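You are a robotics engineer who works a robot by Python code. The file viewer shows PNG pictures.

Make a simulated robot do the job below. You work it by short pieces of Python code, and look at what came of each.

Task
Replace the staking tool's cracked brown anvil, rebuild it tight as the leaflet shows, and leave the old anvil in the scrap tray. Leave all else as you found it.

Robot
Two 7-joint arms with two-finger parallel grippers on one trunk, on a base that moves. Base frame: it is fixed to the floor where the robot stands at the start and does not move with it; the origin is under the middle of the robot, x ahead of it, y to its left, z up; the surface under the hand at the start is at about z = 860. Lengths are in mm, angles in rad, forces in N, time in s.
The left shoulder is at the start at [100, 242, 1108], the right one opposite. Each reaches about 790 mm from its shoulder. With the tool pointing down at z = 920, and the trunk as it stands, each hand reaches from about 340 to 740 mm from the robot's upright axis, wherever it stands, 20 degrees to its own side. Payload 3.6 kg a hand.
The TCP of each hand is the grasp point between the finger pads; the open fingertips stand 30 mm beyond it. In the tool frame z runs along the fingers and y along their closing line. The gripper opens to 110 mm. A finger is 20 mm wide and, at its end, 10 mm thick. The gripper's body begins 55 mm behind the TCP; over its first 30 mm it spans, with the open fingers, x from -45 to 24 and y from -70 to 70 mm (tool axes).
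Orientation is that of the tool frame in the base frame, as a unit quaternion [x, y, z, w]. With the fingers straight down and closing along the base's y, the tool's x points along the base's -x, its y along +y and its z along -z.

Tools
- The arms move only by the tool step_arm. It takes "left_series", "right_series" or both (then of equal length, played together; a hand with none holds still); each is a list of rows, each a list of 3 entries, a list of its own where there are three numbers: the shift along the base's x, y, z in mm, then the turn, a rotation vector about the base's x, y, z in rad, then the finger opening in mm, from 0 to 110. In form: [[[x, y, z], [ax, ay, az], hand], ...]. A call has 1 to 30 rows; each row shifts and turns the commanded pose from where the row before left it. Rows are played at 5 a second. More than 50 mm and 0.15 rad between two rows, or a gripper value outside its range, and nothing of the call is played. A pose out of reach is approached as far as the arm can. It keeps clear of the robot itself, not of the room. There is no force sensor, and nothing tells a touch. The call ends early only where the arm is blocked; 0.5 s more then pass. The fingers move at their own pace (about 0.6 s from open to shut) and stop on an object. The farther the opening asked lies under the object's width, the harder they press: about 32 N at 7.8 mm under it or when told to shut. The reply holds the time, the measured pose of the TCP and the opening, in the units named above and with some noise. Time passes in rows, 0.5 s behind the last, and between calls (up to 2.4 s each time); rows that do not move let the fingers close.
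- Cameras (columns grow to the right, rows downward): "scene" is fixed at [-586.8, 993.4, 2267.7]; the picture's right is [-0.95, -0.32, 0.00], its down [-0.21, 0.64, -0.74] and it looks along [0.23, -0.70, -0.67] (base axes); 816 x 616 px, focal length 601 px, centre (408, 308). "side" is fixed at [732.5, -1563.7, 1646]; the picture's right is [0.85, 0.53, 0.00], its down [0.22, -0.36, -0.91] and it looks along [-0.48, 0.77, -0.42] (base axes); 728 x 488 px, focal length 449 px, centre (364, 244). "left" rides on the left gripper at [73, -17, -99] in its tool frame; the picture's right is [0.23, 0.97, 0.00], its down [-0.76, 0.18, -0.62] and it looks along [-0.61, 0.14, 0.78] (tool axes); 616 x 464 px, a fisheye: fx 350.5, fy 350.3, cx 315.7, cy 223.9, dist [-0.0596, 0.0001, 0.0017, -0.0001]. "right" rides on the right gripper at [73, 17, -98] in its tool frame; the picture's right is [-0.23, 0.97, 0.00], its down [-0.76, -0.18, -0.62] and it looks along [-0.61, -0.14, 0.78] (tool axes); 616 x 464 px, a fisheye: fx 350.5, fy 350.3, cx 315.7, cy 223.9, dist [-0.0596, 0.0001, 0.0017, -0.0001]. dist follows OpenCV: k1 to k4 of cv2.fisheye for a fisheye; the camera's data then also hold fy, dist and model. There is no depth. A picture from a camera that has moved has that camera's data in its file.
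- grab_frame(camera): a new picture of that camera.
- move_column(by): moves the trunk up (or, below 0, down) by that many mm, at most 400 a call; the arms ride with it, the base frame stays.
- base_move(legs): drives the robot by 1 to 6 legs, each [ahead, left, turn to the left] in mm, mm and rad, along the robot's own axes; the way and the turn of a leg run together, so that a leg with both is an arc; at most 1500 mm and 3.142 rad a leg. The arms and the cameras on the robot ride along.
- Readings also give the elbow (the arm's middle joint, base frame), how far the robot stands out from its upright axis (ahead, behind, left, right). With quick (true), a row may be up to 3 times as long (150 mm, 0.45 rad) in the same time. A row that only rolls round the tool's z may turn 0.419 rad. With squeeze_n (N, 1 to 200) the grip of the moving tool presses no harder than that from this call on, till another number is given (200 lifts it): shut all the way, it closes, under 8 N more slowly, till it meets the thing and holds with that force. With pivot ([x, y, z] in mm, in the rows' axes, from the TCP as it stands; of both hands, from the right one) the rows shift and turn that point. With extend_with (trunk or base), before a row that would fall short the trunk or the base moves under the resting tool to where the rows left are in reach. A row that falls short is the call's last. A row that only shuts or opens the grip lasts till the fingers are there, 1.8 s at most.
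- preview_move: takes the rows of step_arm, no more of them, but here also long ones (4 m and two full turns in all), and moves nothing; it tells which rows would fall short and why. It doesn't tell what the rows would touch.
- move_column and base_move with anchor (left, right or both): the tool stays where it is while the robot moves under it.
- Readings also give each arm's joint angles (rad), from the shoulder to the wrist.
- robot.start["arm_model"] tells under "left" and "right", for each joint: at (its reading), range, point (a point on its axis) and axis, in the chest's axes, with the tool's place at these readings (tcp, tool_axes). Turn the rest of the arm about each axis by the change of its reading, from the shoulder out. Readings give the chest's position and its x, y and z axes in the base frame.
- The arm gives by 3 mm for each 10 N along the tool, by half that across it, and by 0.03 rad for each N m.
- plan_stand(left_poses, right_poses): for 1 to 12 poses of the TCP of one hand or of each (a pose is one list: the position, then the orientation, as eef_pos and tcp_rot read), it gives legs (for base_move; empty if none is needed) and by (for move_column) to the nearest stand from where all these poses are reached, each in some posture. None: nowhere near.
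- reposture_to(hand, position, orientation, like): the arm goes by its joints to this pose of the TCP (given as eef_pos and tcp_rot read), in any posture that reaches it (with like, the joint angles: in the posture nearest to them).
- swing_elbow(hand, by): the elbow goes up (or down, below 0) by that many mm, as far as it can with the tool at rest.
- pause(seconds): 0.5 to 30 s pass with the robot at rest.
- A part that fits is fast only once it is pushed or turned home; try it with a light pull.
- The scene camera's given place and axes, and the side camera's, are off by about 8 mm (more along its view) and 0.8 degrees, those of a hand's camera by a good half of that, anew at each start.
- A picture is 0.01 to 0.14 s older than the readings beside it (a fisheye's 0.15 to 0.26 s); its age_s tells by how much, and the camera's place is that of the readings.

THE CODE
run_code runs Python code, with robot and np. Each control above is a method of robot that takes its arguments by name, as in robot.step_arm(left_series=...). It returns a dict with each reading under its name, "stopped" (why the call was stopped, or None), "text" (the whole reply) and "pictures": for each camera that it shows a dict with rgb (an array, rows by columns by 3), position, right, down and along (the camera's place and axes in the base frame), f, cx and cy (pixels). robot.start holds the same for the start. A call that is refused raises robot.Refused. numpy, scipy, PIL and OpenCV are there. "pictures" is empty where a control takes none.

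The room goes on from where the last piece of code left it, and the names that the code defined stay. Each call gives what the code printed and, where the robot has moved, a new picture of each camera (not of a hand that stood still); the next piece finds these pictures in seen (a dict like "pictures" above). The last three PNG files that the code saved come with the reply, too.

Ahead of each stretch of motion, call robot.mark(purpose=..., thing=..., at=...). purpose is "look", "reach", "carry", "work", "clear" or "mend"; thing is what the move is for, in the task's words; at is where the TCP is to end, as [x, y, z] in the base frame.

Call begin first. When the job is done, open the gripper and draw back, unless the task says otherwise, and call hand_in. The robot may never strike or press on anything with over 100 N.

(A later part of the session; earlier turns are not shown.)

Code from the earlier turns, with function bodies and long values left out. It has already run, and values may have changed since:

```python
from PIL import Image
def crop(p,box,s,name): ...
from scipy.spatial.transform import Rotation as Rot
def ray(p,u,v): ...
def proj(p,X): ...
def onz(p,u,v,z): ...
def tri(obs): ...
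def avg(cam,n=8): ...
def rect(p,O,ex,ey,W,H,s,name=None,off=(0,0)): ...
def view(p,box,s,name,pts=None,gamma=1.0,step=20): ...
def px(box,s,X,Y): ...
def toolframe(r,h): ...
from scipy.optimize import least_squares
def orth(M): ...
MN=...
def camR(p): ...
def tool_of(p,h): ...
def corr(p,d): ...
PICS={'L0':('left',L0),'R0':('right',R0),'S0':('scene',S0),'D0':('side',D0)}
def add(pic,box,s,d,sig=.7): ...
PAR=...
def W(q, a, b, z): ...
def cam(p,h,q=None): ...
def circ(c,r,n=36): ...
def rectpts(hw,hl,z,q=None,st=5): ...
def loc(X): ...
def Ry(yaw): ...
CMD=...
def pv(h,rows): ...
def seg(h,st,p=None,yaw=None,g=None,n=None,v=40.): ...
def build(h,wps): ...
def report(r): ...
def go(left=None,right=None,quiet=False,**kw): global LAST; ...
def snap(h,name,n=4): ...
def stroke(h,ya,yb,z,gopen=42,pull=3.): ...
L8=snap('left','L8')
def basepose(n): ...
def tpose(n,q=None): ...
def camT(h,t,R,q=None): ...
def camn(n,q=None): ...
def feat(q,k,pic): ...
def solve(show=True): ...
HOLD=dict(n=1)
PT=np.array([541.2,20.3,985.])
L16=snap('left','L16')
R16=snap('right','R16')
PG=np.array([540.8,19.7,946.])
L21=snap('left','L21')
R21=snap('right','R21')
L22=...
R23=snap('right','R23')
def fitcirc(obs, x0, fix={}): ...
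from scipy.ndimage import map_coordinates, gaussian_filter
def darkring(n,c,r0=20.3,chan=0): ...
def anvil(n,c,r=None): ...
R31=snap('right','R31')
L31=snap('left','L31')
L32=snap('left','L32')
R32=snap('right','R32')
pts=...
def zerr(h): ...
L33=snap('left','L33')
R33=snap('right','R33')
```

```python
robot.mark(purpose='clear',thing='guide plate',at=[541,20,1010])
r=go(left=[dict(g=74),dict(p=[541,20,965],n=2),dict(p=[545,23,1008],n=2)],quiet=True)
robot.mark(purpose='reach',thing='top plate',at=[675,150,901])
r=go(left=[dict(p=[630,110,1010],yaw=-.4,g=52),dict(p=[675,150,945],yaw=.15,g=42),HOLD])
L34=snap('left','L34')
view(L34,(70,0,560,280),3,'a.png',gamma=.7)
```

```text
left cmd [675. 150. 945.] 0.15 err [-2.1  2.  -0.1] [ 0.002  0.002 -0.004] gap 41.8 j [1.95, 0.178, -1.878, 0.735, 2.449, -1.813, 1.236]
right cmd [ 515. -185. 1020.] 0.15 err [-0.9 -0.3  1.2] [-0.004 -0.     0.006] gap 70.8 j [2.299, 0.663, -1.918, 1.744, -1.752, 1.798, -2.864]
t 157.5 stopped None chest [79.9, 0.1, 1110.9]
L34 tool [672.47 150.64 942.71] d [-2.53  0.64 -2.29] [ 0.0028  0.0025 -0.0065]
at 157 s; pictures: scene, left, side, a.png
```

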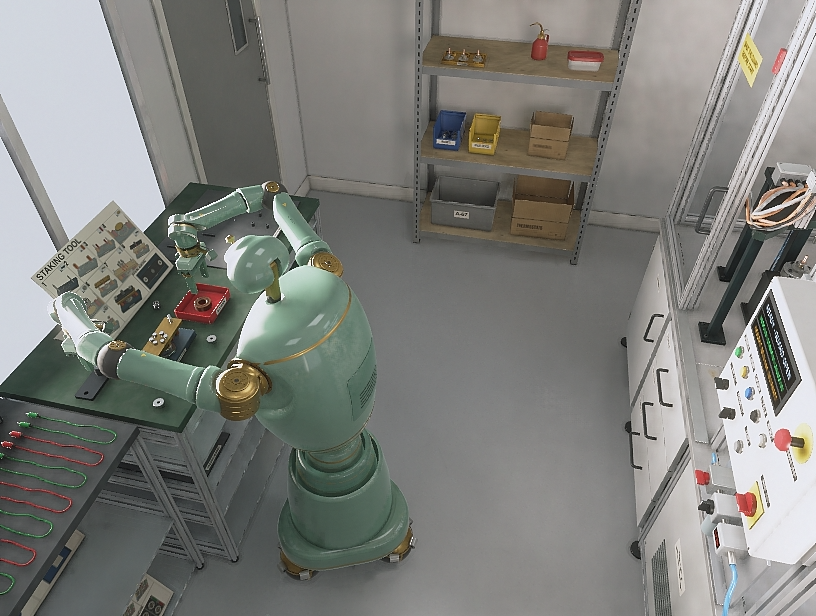

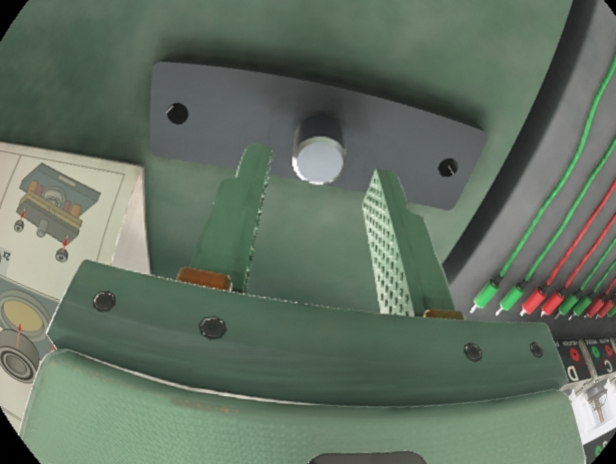

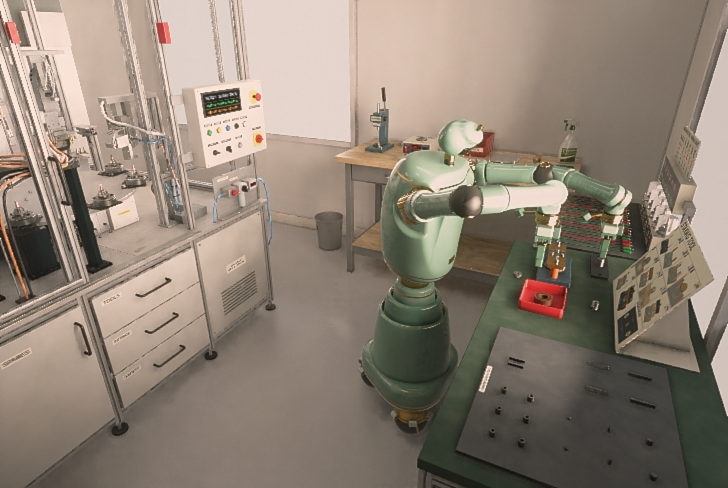

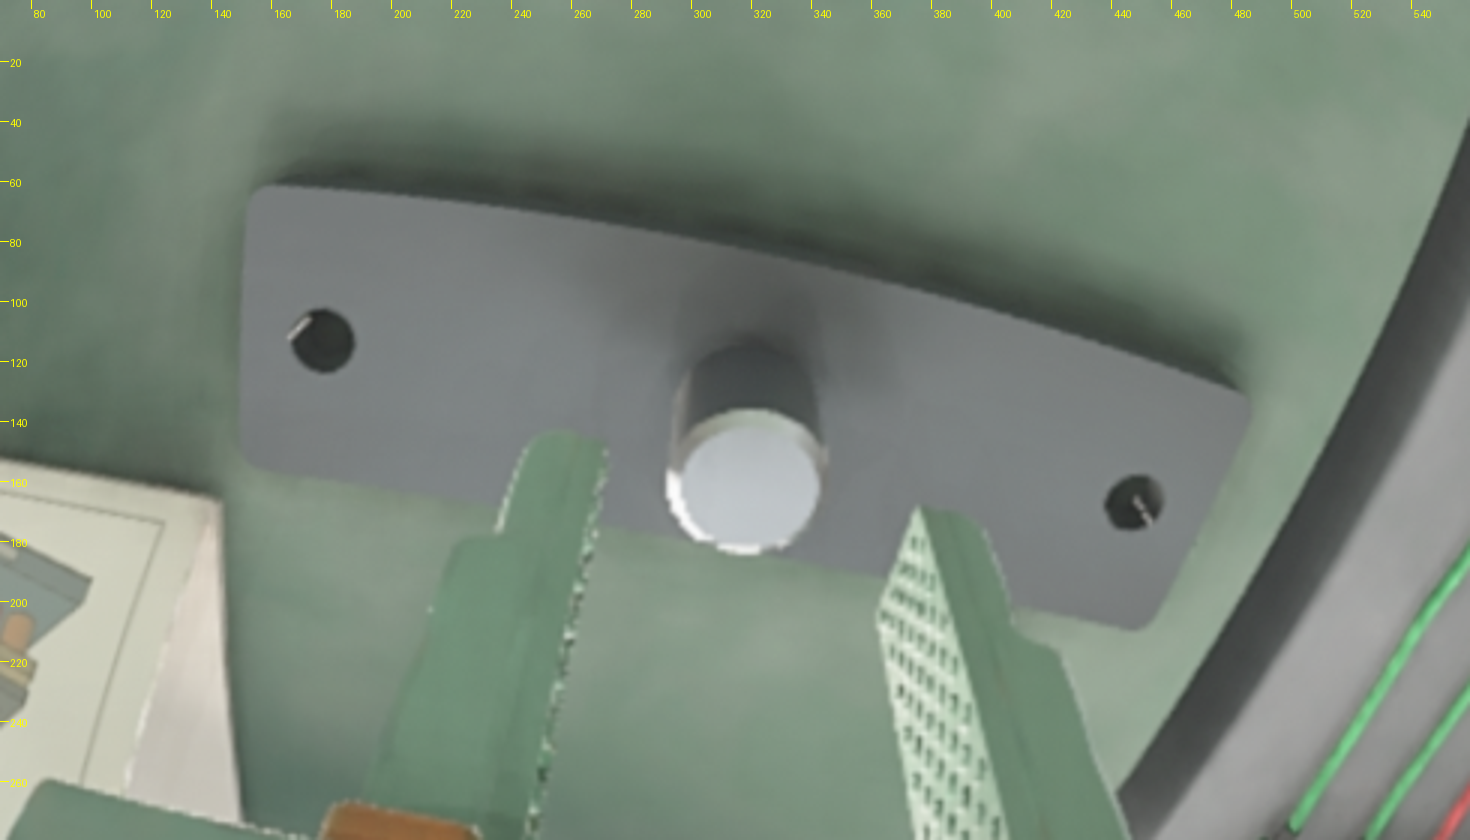

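```python
CT={h:camT(h,np.zeros(3),np.eye(3)) for h in MN}
def plate(uR,uL,h='left'):
    C=CT[h];f=lambda z:(onz(C,*uR,z),onz(C,*uL,z))
    from scipy.optimize import brentq
    z=brentq(lambda z:np.linalg.norm(f(z)[0]-f(z)[1])-2*PAR['d'],0,200);a,b=f(z)
    c=(a+b)/2;yw=np.arctan2((b-a)[0],(b-a)[1]);print('plate in tool',c.round(2),'yaw',round(yw,4));return c,yw
P0=plate(px((70,0),3,225,441),px((70,0),3,1213,631))
P1=plate(px((70,0),3,322,341),px((70,0),3,1135,502))
print(Ry(.15)@(P1[0]-P0[0]))
```

```text
plate in tool [-1.14 -0.13 33.03] yaw 0.0023
plate in tool [-2.140e+00  5.000e-02  7.602e+01] yaw 0.0067
[  0.95830267   0.32665428 -42.98740975]
at 157 s; pictures: none, as the robot has not moved
```

```python
r=go(left=[dict(p=[675.6,150.4,901.8],yaw=.153,g=40,n=3),dict(g=0)])
if 22<r['left_finger_gap']<27:
    robot.mark(purpose='carry',thing='top plate',at=[541,20,985])
    r=go(left=[dict(p=[675.6,150.4,925],n=2),dict(p=[660,135,985],n=3),dict(p=[600,75,1020],n=3),dict(p=[550,28,1020],n=2),dict(p=PT+[0,0,28],yaw=.15,n=2),HOLD])
    L35=snap('left','L35');R35=snap('right','R35')
    pts=np.vstack([circ(W(PAR,0,s*PAR['d'],950.5+28),6.5,16) for s in(-1,1)]+[rectpts(29,94,930.5),rectpts(PAR['bw'],PAR['bl'],PAR['z0']+PAR['bh'])])
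    view(L35,(70,0,560,280),3,'a.png',proj(camn('L35'),pts),gamma=.7);view(R35,(420,60,616,270),6,'b.png',proj(camn('R35'),pts),gamma=.8)
```

```text
left cmd [675.6 150.4 901.8] 0.153 err [-0.9  0.6 -1.8] [-0.004  0.002 -0.001] gap 24.6 j [1.871, 0.178, -1.874, 0.726, 2.37, -1.724, 1.199]
right cmd [ 515. -185. 1020.] 0.15 err [-0.7 -0.2  1. ] [-0.004  0.002  0.006] gap 70.8 j [2.299, 0.663, -1.918, 1.744, -1.752, 1.798, -2.864]
t 158.9 stopped None chest [80.0, 0.2, 1110.9]
left cmd [ 541.2   20.3 1013. ] 0.15 err [-2.  -0.1 -1.9] [-0.002 -0.    -0.006] gap 24.9 j [2.208, 0.171, -1.878, 1.379, 2.55, -1.728, 1.787]
right cmd [ 515. -185. 1020.] 0.15 err [-0.2 -0.2  0.8] [-0.004  0.002  0.006] gap 70.8 j [2.29, 0.661, -1.92, 1.742, -1.754, 1.791, -2.862]
t 161.8 stopped None chest [81.1, 0.2, 1114.7]
L35 tool [ 538.89   20.29 1012.54] d [-2.31 -0.01 -0.46] [-0.0016  0.0003 -0.0066]
R35 tool [ 514.84 -186.77 1021.3 ] d [-0.16 -1.77  1.3 ] [-0.0041  0.0017  0.0059]
at 162 s; pictures: scene, left, side, a.png, b.png
```

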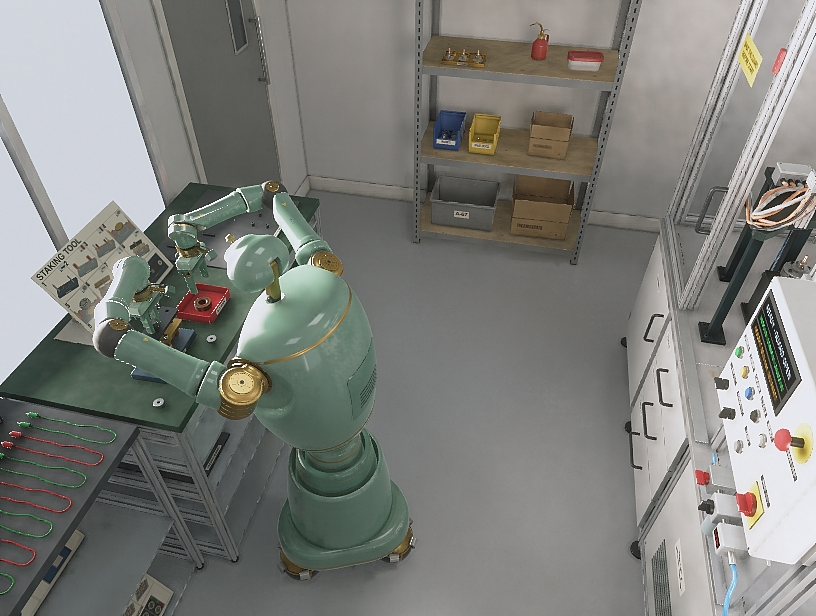

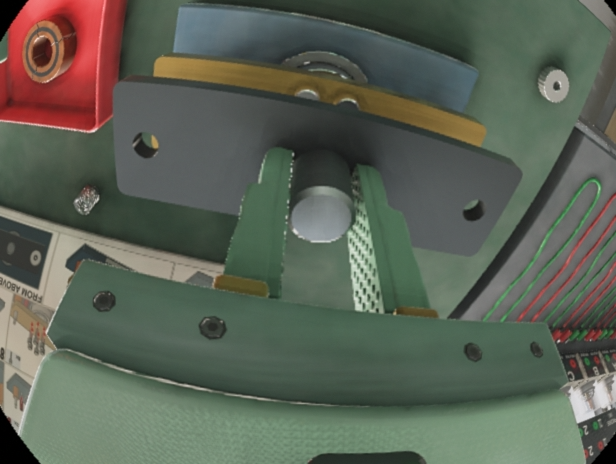

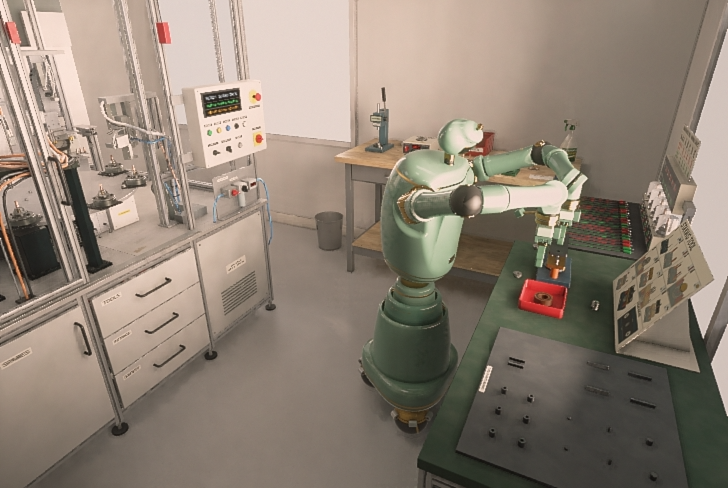

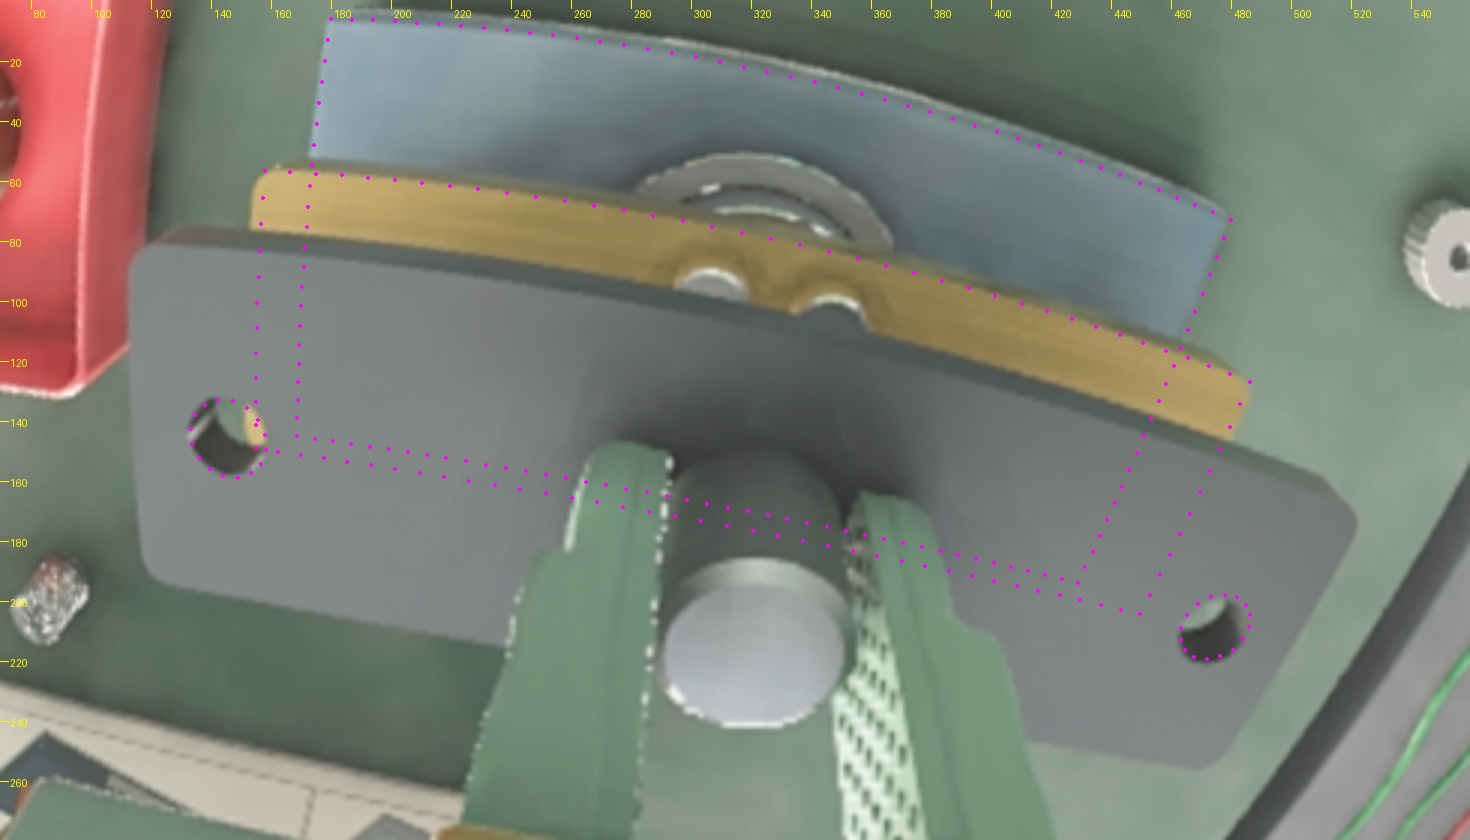

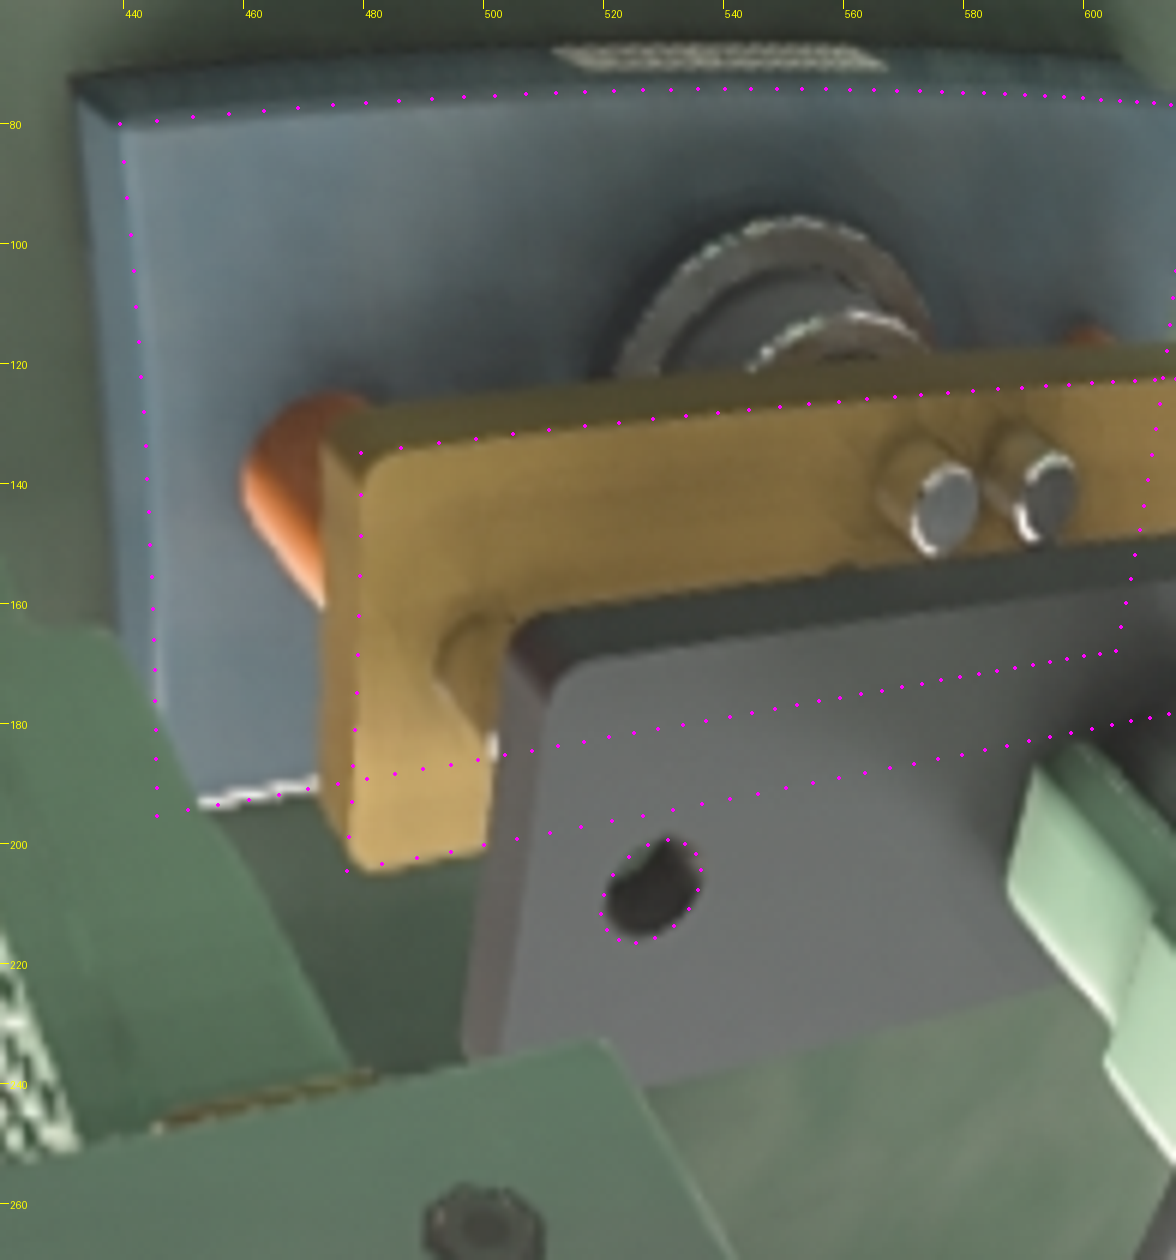

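```python
plate(px((70,0),3,227,436),px((70,0),3,1214,631))
r=go(left=[dict(p=PT+[0.2,0,16],yaw=.149,n=3)])
if zerr('left')<1.5:
    r=go(left=[dict(p=PT+[0.2,0,5],n=4)])
    if zerr('left')<1.5:
        r=go(left=[dict(p=PT+[0.2,0,-3],n=3),HOLD])
L36=snap('left','L36');R36=snap('right','R36')
Image.fromarray(np.hstack([R16['rgb'][60:230,430:616],R36['rgb'][60:230,430:616]])).resize((1488,680),Image.BICUBIC).save('a.png')
Image.fromarray(np.vstack([L16['rgb'][50:260,90:540],L36['rgb'][50:260,90:540]])).resize((1350,1260),Image.BICUBIC).save('b.png')
```

```text
plate in tool [-0.76  0.17 33.17] yaw -0.0031
left cmd [ 541.4   20.3 1001. ] 0.149 err [-2.   0.3 -1.3] [-0.002 -0.    -0.005] gap 24.9 j [2.187, 0.173, -1.883, 1.391, 2.52, -1.703, 1.785]
right cmd [ 515. -185. 1020.] 0.15 err [-0.1 -0.3  0.7] [-0.004  0.002  0.006] gap 70.8 j [2.29, 0.661, -1.92, 1.742, -1.754, 1.791, -2.862]
t 163.4 stopped None chest [81.1, 0.1, 1114.7]
left cmd [541.4  20.3 990. ] 0.149 err [-1.   0.  -1.3] [-0.     0.002 -0.005] gap 24.9 j [2.206, 0.169, -1.915, 1.403, 2.522, -1.667, 1.772]
right cmd [ 515. -185. 1020.] 0.15 err [ 1.3 -0.8  1.1] [-0.004  0.002  0.006] gap 70.8 j [2.307, 0.663, -1.916, 1.745, -1.751, 1.805, -2.866]
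t 164.5 stopped None chest [82.6, -0.2, 1108.5]
left cmd [541.4  20.3 982. ] 0.149 err [-1.6  0.8  2.5] [-0.002 -0.    -0.003] gap 24.9 j [2.194, 0.169, -1.916, 1.407, 2.508, -1.656, 1.772]
right cmd [ 515. -185. 1020.] 0.15 err [ 0.8 -0.8  1.5] [-0.004  0.002  0.006] gap 70.8 j [2.307, 0.663, -1.916, 1.745, -1.751, 1.803, -2.866]
t 165.4 stopped None chest [82.0, 0.1, 1108.9]
L36 tool [538.83  20.99 983.71] d [-2.57  0.69  1.71] [-0.0015  0.0021 -0.0029]
R36 tool [ 514.38 -186.88 1021.42] d [-0.62 -1.88  1.42] [-0.0041  0.0014  0.0058]
at 165 s; pictures: scene, left, side, a.png, b.png
```

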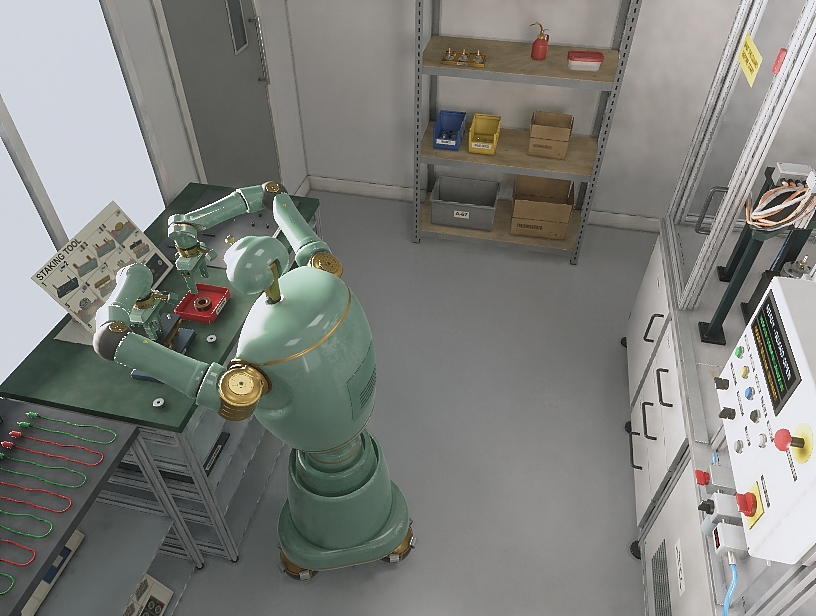

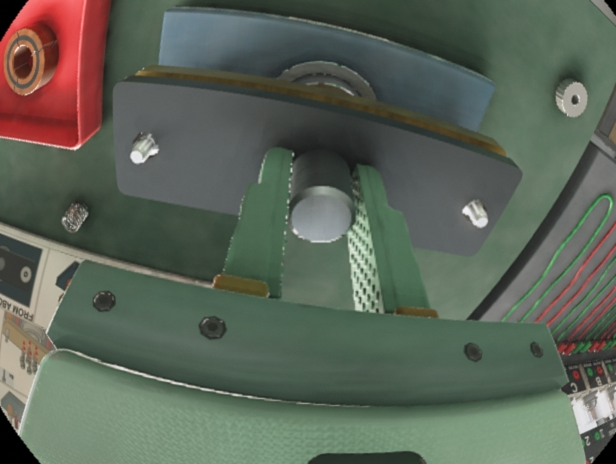

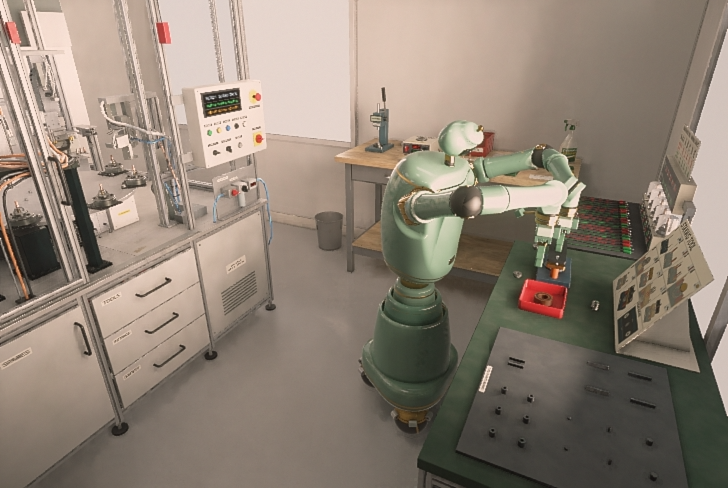

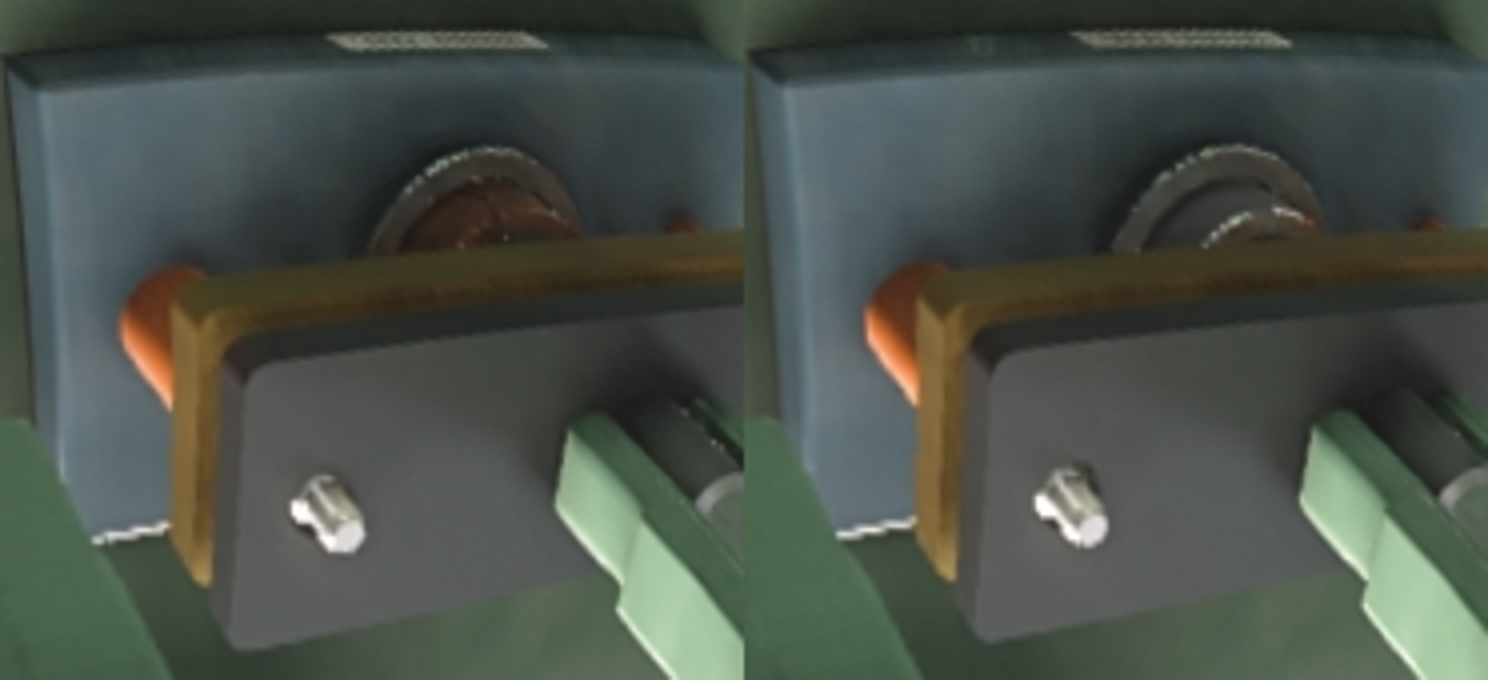

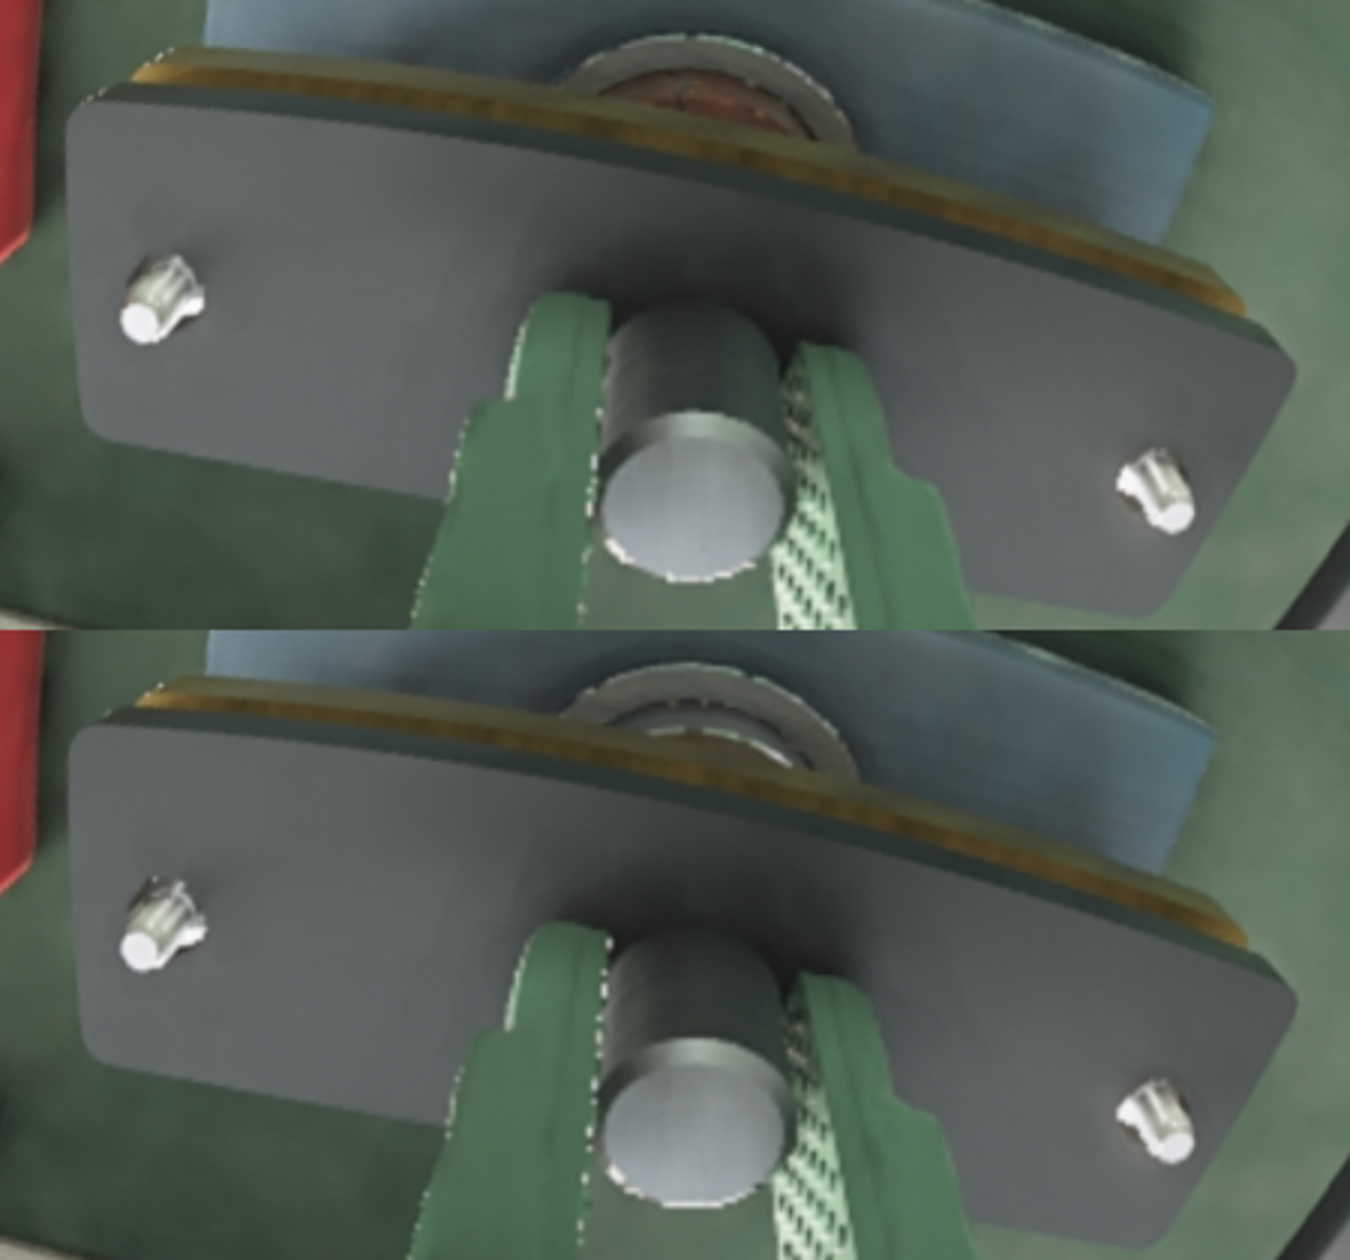

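```python
robot.mark(purpose='clear',thing='top plate',at=[541,20,1020])
r=go(left=[dict(g=44),dict(p=[541,22,1022],n=2)],quiet=True)
robot.mark(purpose='reach',thing='left thumb nut',at=[440,190,893])
r=go(left=[dict(p=[470,145,1012],yaw=.75),dict(p=[443,186,960],yaw=1.05),dict(p=[440,190,925],yaw=1.2,n=2),HOLD])
L37=snap('left','L37')
view(L37,(220,70,440,280),4,'a.png',gamma=.8)
```

```text
left cmd [440. 190. 925.] 1.2 err [-1.7  2.1 -0.9] [-0.002  0.003 -0.006] gap 43.9 j [2.44, 0.684, -2.309, 2.135, 2.218, -1.274, 2.742]
right cmd [ 515. -185. 1020.] 0.15 err [-0.2 -1.5  2. ] [-0.004  0.002  0.006] gap 70.8 j [2.307, 0.663, -1.916, 1.745, -1.751, 1.805, -2.866]
t 169.7 stopped None chest [81.8, 0.3, 1108.8]
L37 tool [437.82 188.95 923.63] d [-2.18 -1.05 -1.37] [-0.0048  0.0017 -0.0058]
at 170 s; pictures: scene, left, side, a.png
```

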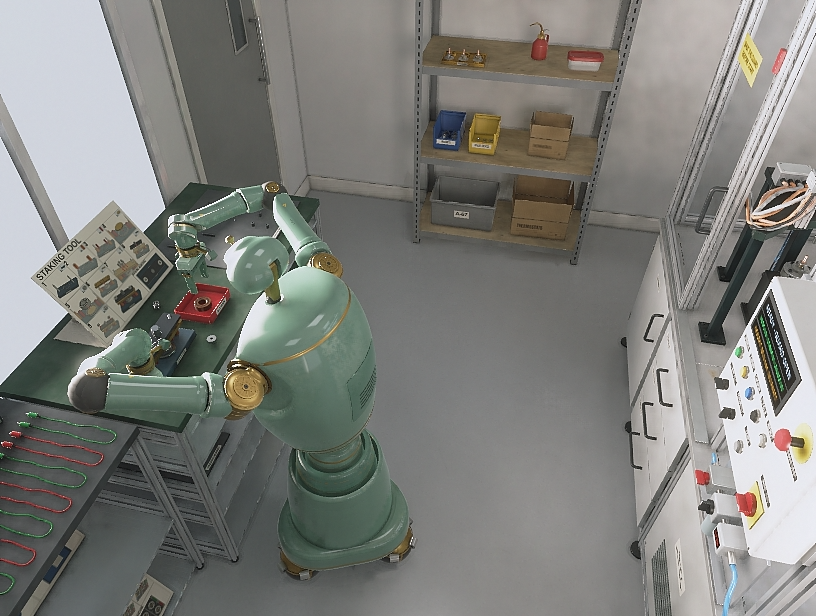

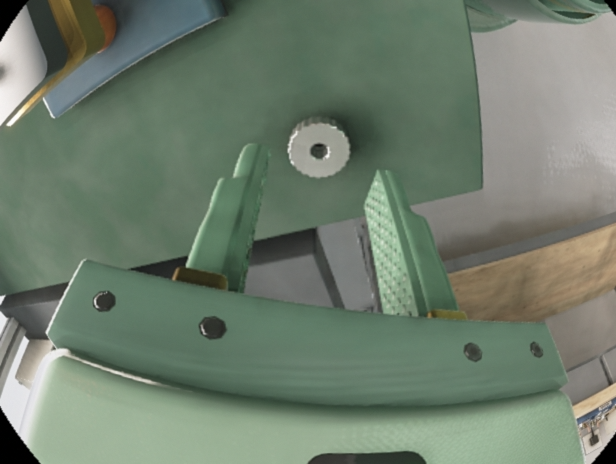

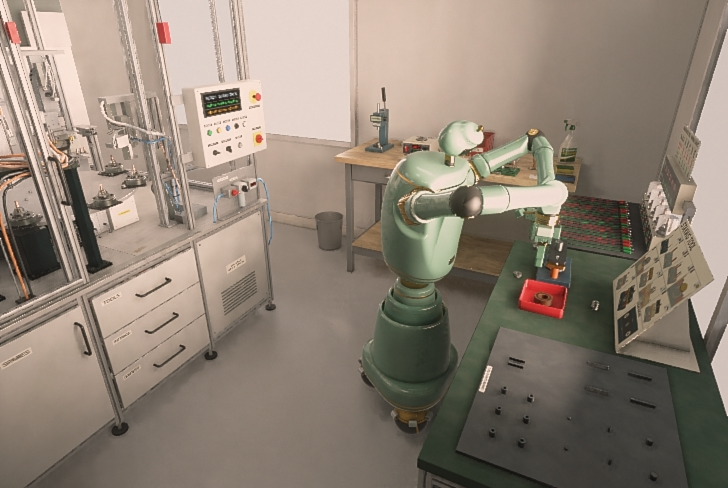

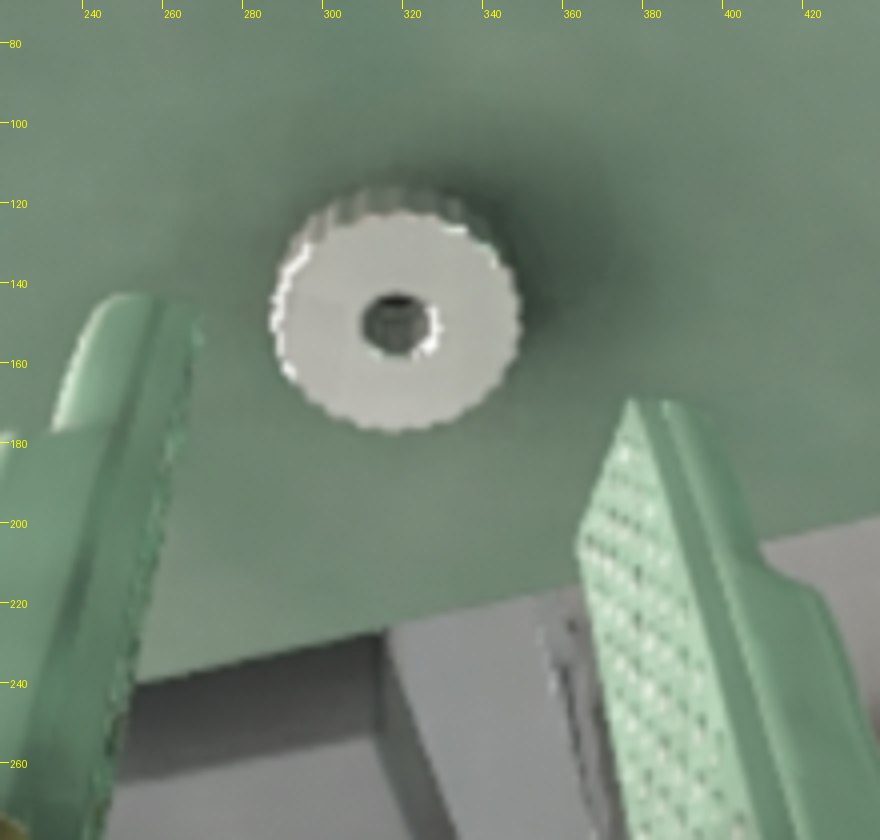

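```python
a=onz(CT['left'],*px((220,90),4,400,407),18.5);b=onz(CT['left'],*px((220,70),4,397,325),18.5+31);print(a,b)
d=Ry(1.2)@(b-np.array([0,0,18.5]));print(d)
tg=CMD['left']['p']+d;tg[2]=894
r=go(left=[dict(p=tg,g=42,n=3),dict(g=0)])
L38=snap('left','L38')
if 27<r['left_finger_gap']<31:
    robot.mark(purpose='carry',thing='left thumb nut',at=[528,97,990])
    r=go(left=[dict(p=[tg[0],tg[1],920],n=2),dict(p=[452,178,975],n=2),dict(p=[490,138,1012],n=2),dict(p=[524,101,1012],n=2),dict(p=[528.6,97.3,1003],n=2),HOLD])
    L39=snap('left','L39');R39=snap('right','R39')
    pts=np.vstack([circ(W(PAR,0,s*PAR['d'],950.5),6.5,16) for s in(1,)]+[rectpts(29,94,950.5),circ(W(PAR,0,0,981),10),rectpts(PAR['bw'],PAR['bl'],PAR['z0']+PAR['bh'])])
    view(L39,(170,0,440,250),5,'a.png',proj(camn('L39'),pts),gamma=.8);view(L8,(170,0,440,250),5,'b.png',proj(camn('L8'),pts),gamma=.8)
```

```text
[ 0.52295348 -0.35367066 18.5       ] [ 2.17258727 -0.75154759 49.5       ]
[ -0.08678211  -2.29726535 -31.        ]
left cmd [439.9 187.7 894. ] 1.2 err [-0.   1.6 -1. ] [-0.002 -0.001 -0.009] gap 29.2 j [2.363, 0.661, -2.328, 2.133, 2.108, -1.211, 2.772]
right cmd [ 515. -185. 1020.] 0.15 err [-0.2 -1.6  1.9] [-0.004  0.002  0.006] gap 70.8 j [2.307, 0.663, -1.916, 1.745, -1.751, 1.805, -2.866]
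t 171.2 stopped None chest [81.8, 0.3, 1108.8]
L38 tool [437.96 187.15 894.09] d [-1.95 -0.55  0.09] [-0.0015 -0.0006 -0.0074]
left cmd [ 528.6   97.3 1003. ] 1.2 err [-1.3  0.2 -0.4] [-0.001  0.002 -0.009] gap 29.2 j [2.419, 0.33, -2.157, 1.611, 2.602, -1.484, 2.627]
right cmd [ 515. -185. 1020.] 0.15 err [-0.1 -1.9  1.8] [-0.004  0.002  0.006] gap 70.8 j [2.307, 0.663, -1.916, 1.745, -1.751, 1.805, -2.866]
t 173.6 stopped None chest [82.1, -0.1, 1108.8]
L39 tool [ 526.64   95.72 1002.64] d [-1.96 -1.58 -0.36] [-0.0007  0.0006 -0.0087]
R39 tool [ 514.66 -187.23 1022.29] d [-0.34 -2.23  2.29] [-0.0026  0.0017  0.0071]
at 174 s; pictures: scene, left, side, a.png, b.png
```

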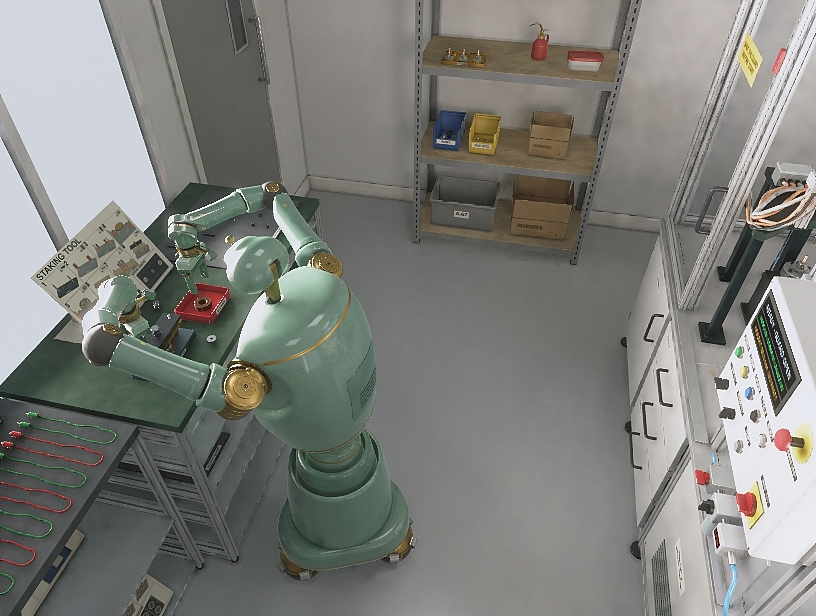

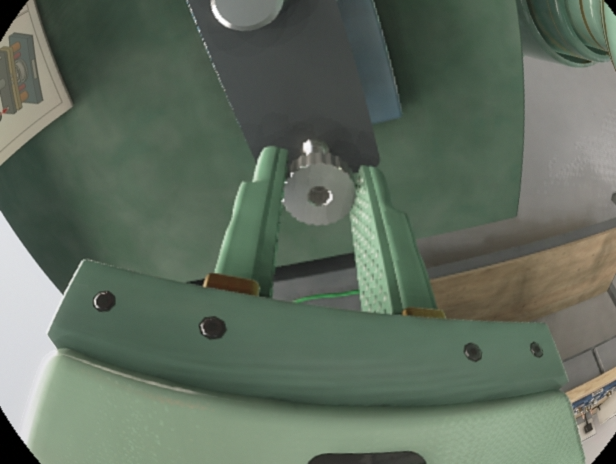

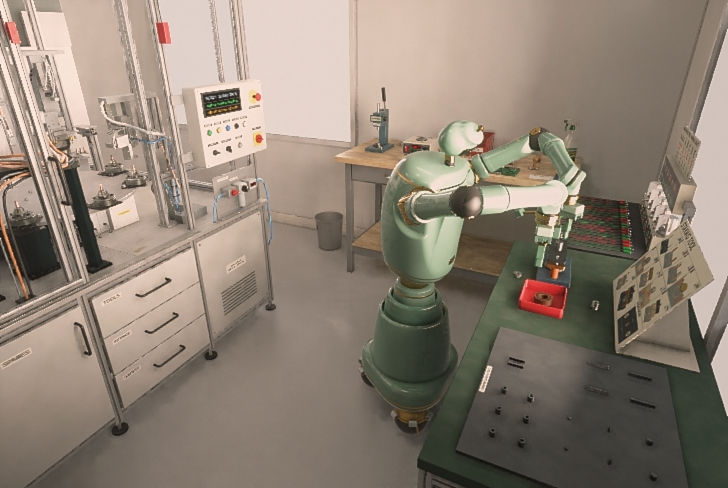

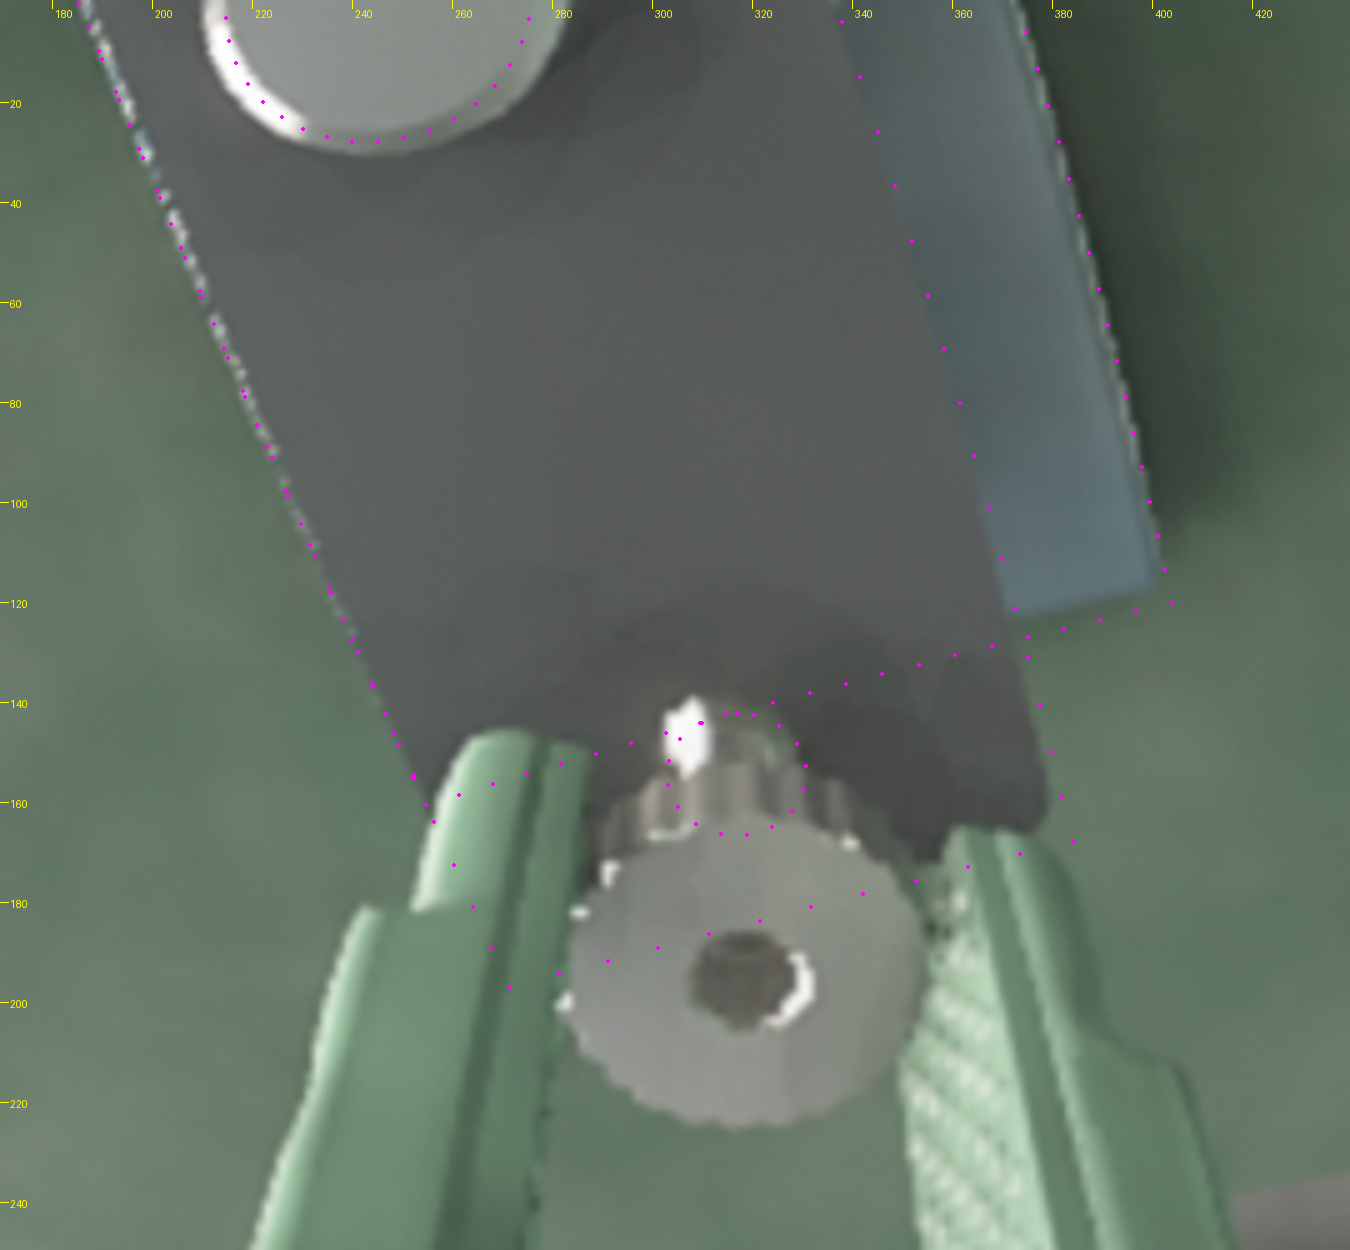

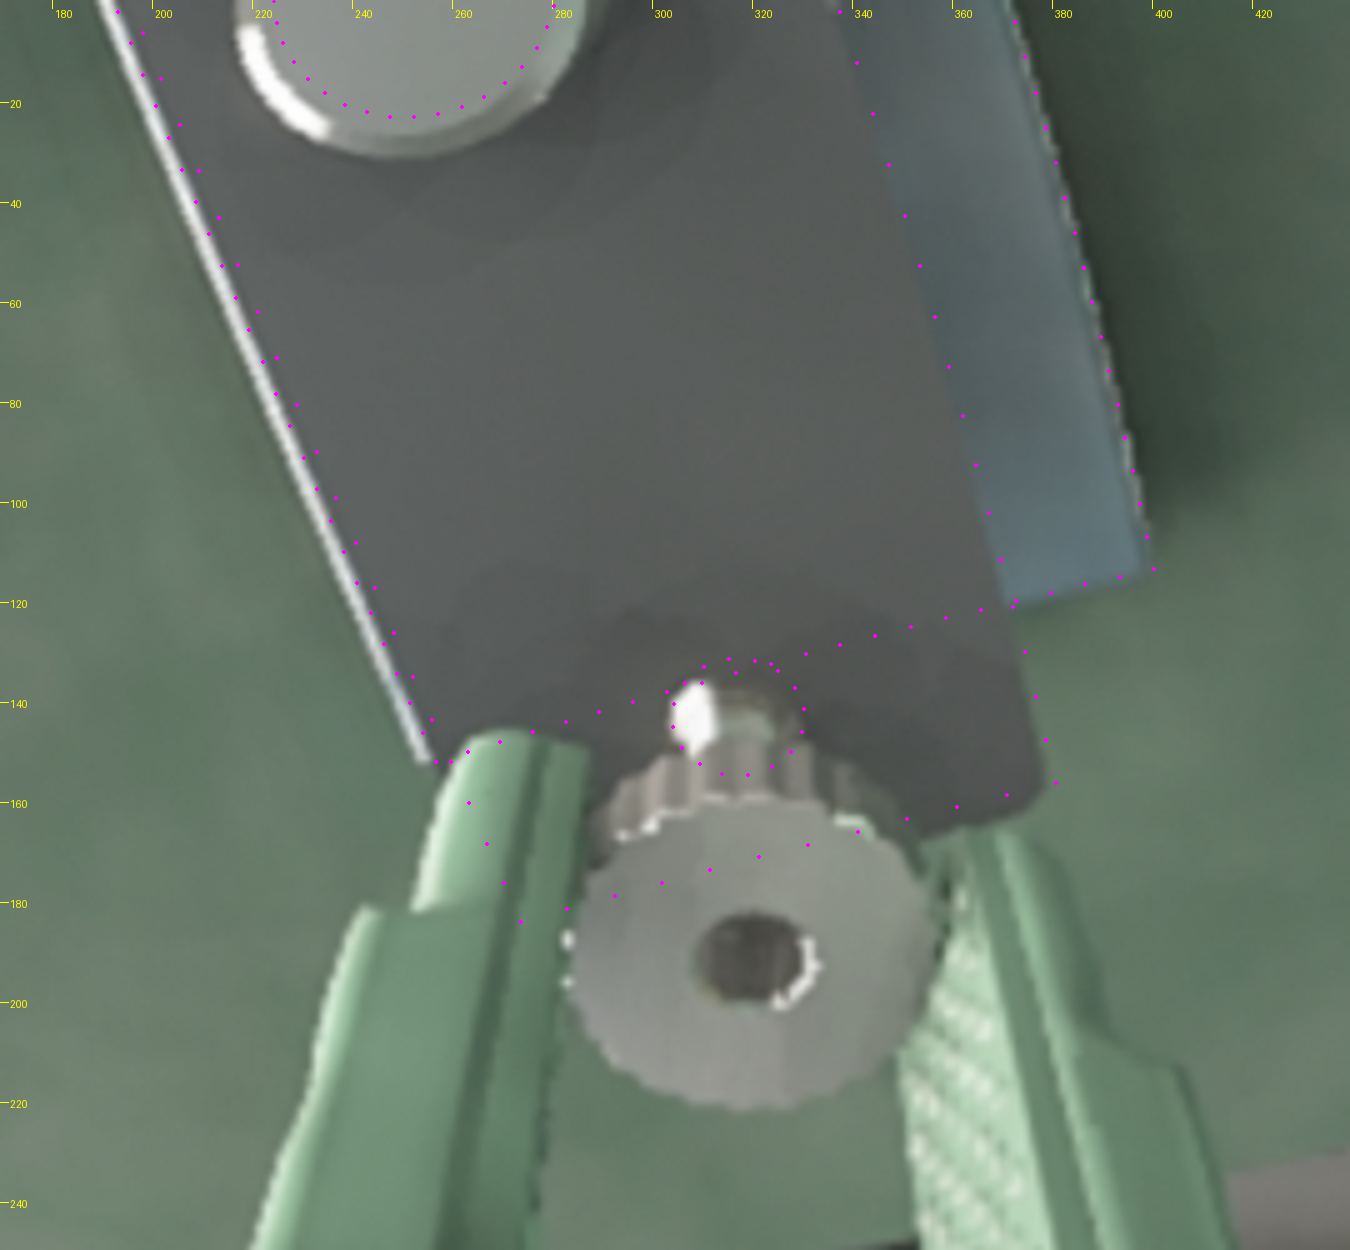

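```python
def seglines(a,b,n): 
    a=np.array(a);b=np.array(b);return [(a+(b-a)*s,(b-a)/np.linalg.norm(b-a)) for s in np.linspace(0,1,n)]
def edgefit(n,model,win=5,name=None,box=None,s=4):
    h,p=PICS[n];t0,R0_=tpose(n);img=gaussian_filter(p['rgb'].astype(float),(.7,.7,0))
    X=np.array([m[0] for m in model]);T=np.array([m[1] for m in model]);d=np.zeros(6)
    mk=lambda d:camT(h,t0+d[:3],Rot.from_rotvec(d[3:]).as_matrix()@R0_)
    for w in(win,3,2):
        C=mk(d);uv=proj(C,X);tg=proj(C,X+T)-uv;tg/=np.linalg.norm(tg,axis=1)[:,None];N=np.c_[-tg[:,1],tg[:,0]]
        ss=np.arange(-w,w+.01,.1);P=uv[:,None]+ss[None,:,None]*N[:,None]
        v=np.stack([map_coordinates(img[...,c],[P[...,1],P[...,0]],order=2,mode='nearest') for c in range(3)],-1)
        g=np.linalg.norm(np.gradient(v,axis=1),axis=-1);k=g.argmax(1);ok=(k>0)&(k<len(ss)-1)&(uv[:,1]>1)&(uv[:,0]>1)&(uv[:,0]<614);E=P[np.arange(len(k)),k]
        res=lambda d:np.r_[(((proj(mk(d),X)-E)*N).sum(1)/.7)[ok],d[:3]/1.2,d[3:]/[.002,.002,.004]]
        o=least_squares(res,d,loss='soft_l1',x_scale=[1,1,1,.003,.003,.003]);d=o.x
    print(n,'d',d[:3].round(2),d[3:].round(4),'n',ok.sum(),'rms px',(.7*np.sqrt(np.mean(o.fun[:-6]**2))).round(2))
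    if name: view(p,box,s,name,proj(mk(d),X),gamma=.8)
    return t0+d[:3],Rot.from_rotvec(d[3:]).as_matrix()@R0_
zb=PAR['z0']+PAR['bh'];Wp=lambda a,b,z:W(PAR,a,b,z)
mL=seglines(Wp(-29,25,950.5),Wp(-29,85,950.5),14)+seglines(Wp(29,25,950.5),Wp(29,70,950.5),14)+seglines(Wp(-52,PAR['bl'],zb),Wp(-38,PAR['bl'],zb),14)
for n in('L6','L7','L39'):
    t,R=edgefit(n,mL,name='a.png' if n=='L7' else 'b.png',box=(170,0,440,250));print('  stud in tool',(R.T@(Wp(0,PAR['d'],961)-t)).round(2),t.round(1))
print('nut in tool',onz(CT['left'],*px((170,0),5,749,979),18.2))
```

```text
L6 d [-0.31 -0.04 -1.4 ] [0.     0.0001 0.0051] n 42 rms px 0.3
  stud in tool [ 0.03 -0.62 26.08] [527.6  97.7 987.1]
L7 d [ 0.4   0.04 -1.52] [-0.0001  0.      0.0019] n 42 rms px 0.36
  stud in tool [-0.52 -0.68 30.11] [527.4  97.1 991.1]
L39 d [-0.99  1.8   2.95] [0.0001 0.0001 0.0068] n 42 rms px 0.35
  stud in tool [ 3.000e-02 -2.390e+00  4.457e+01] [ 526.    98.4 1005.6]
nut in tool [-1.12501241 -0.04388161 18.2       ]
at 174 s; pictures: a.png, b.png
```

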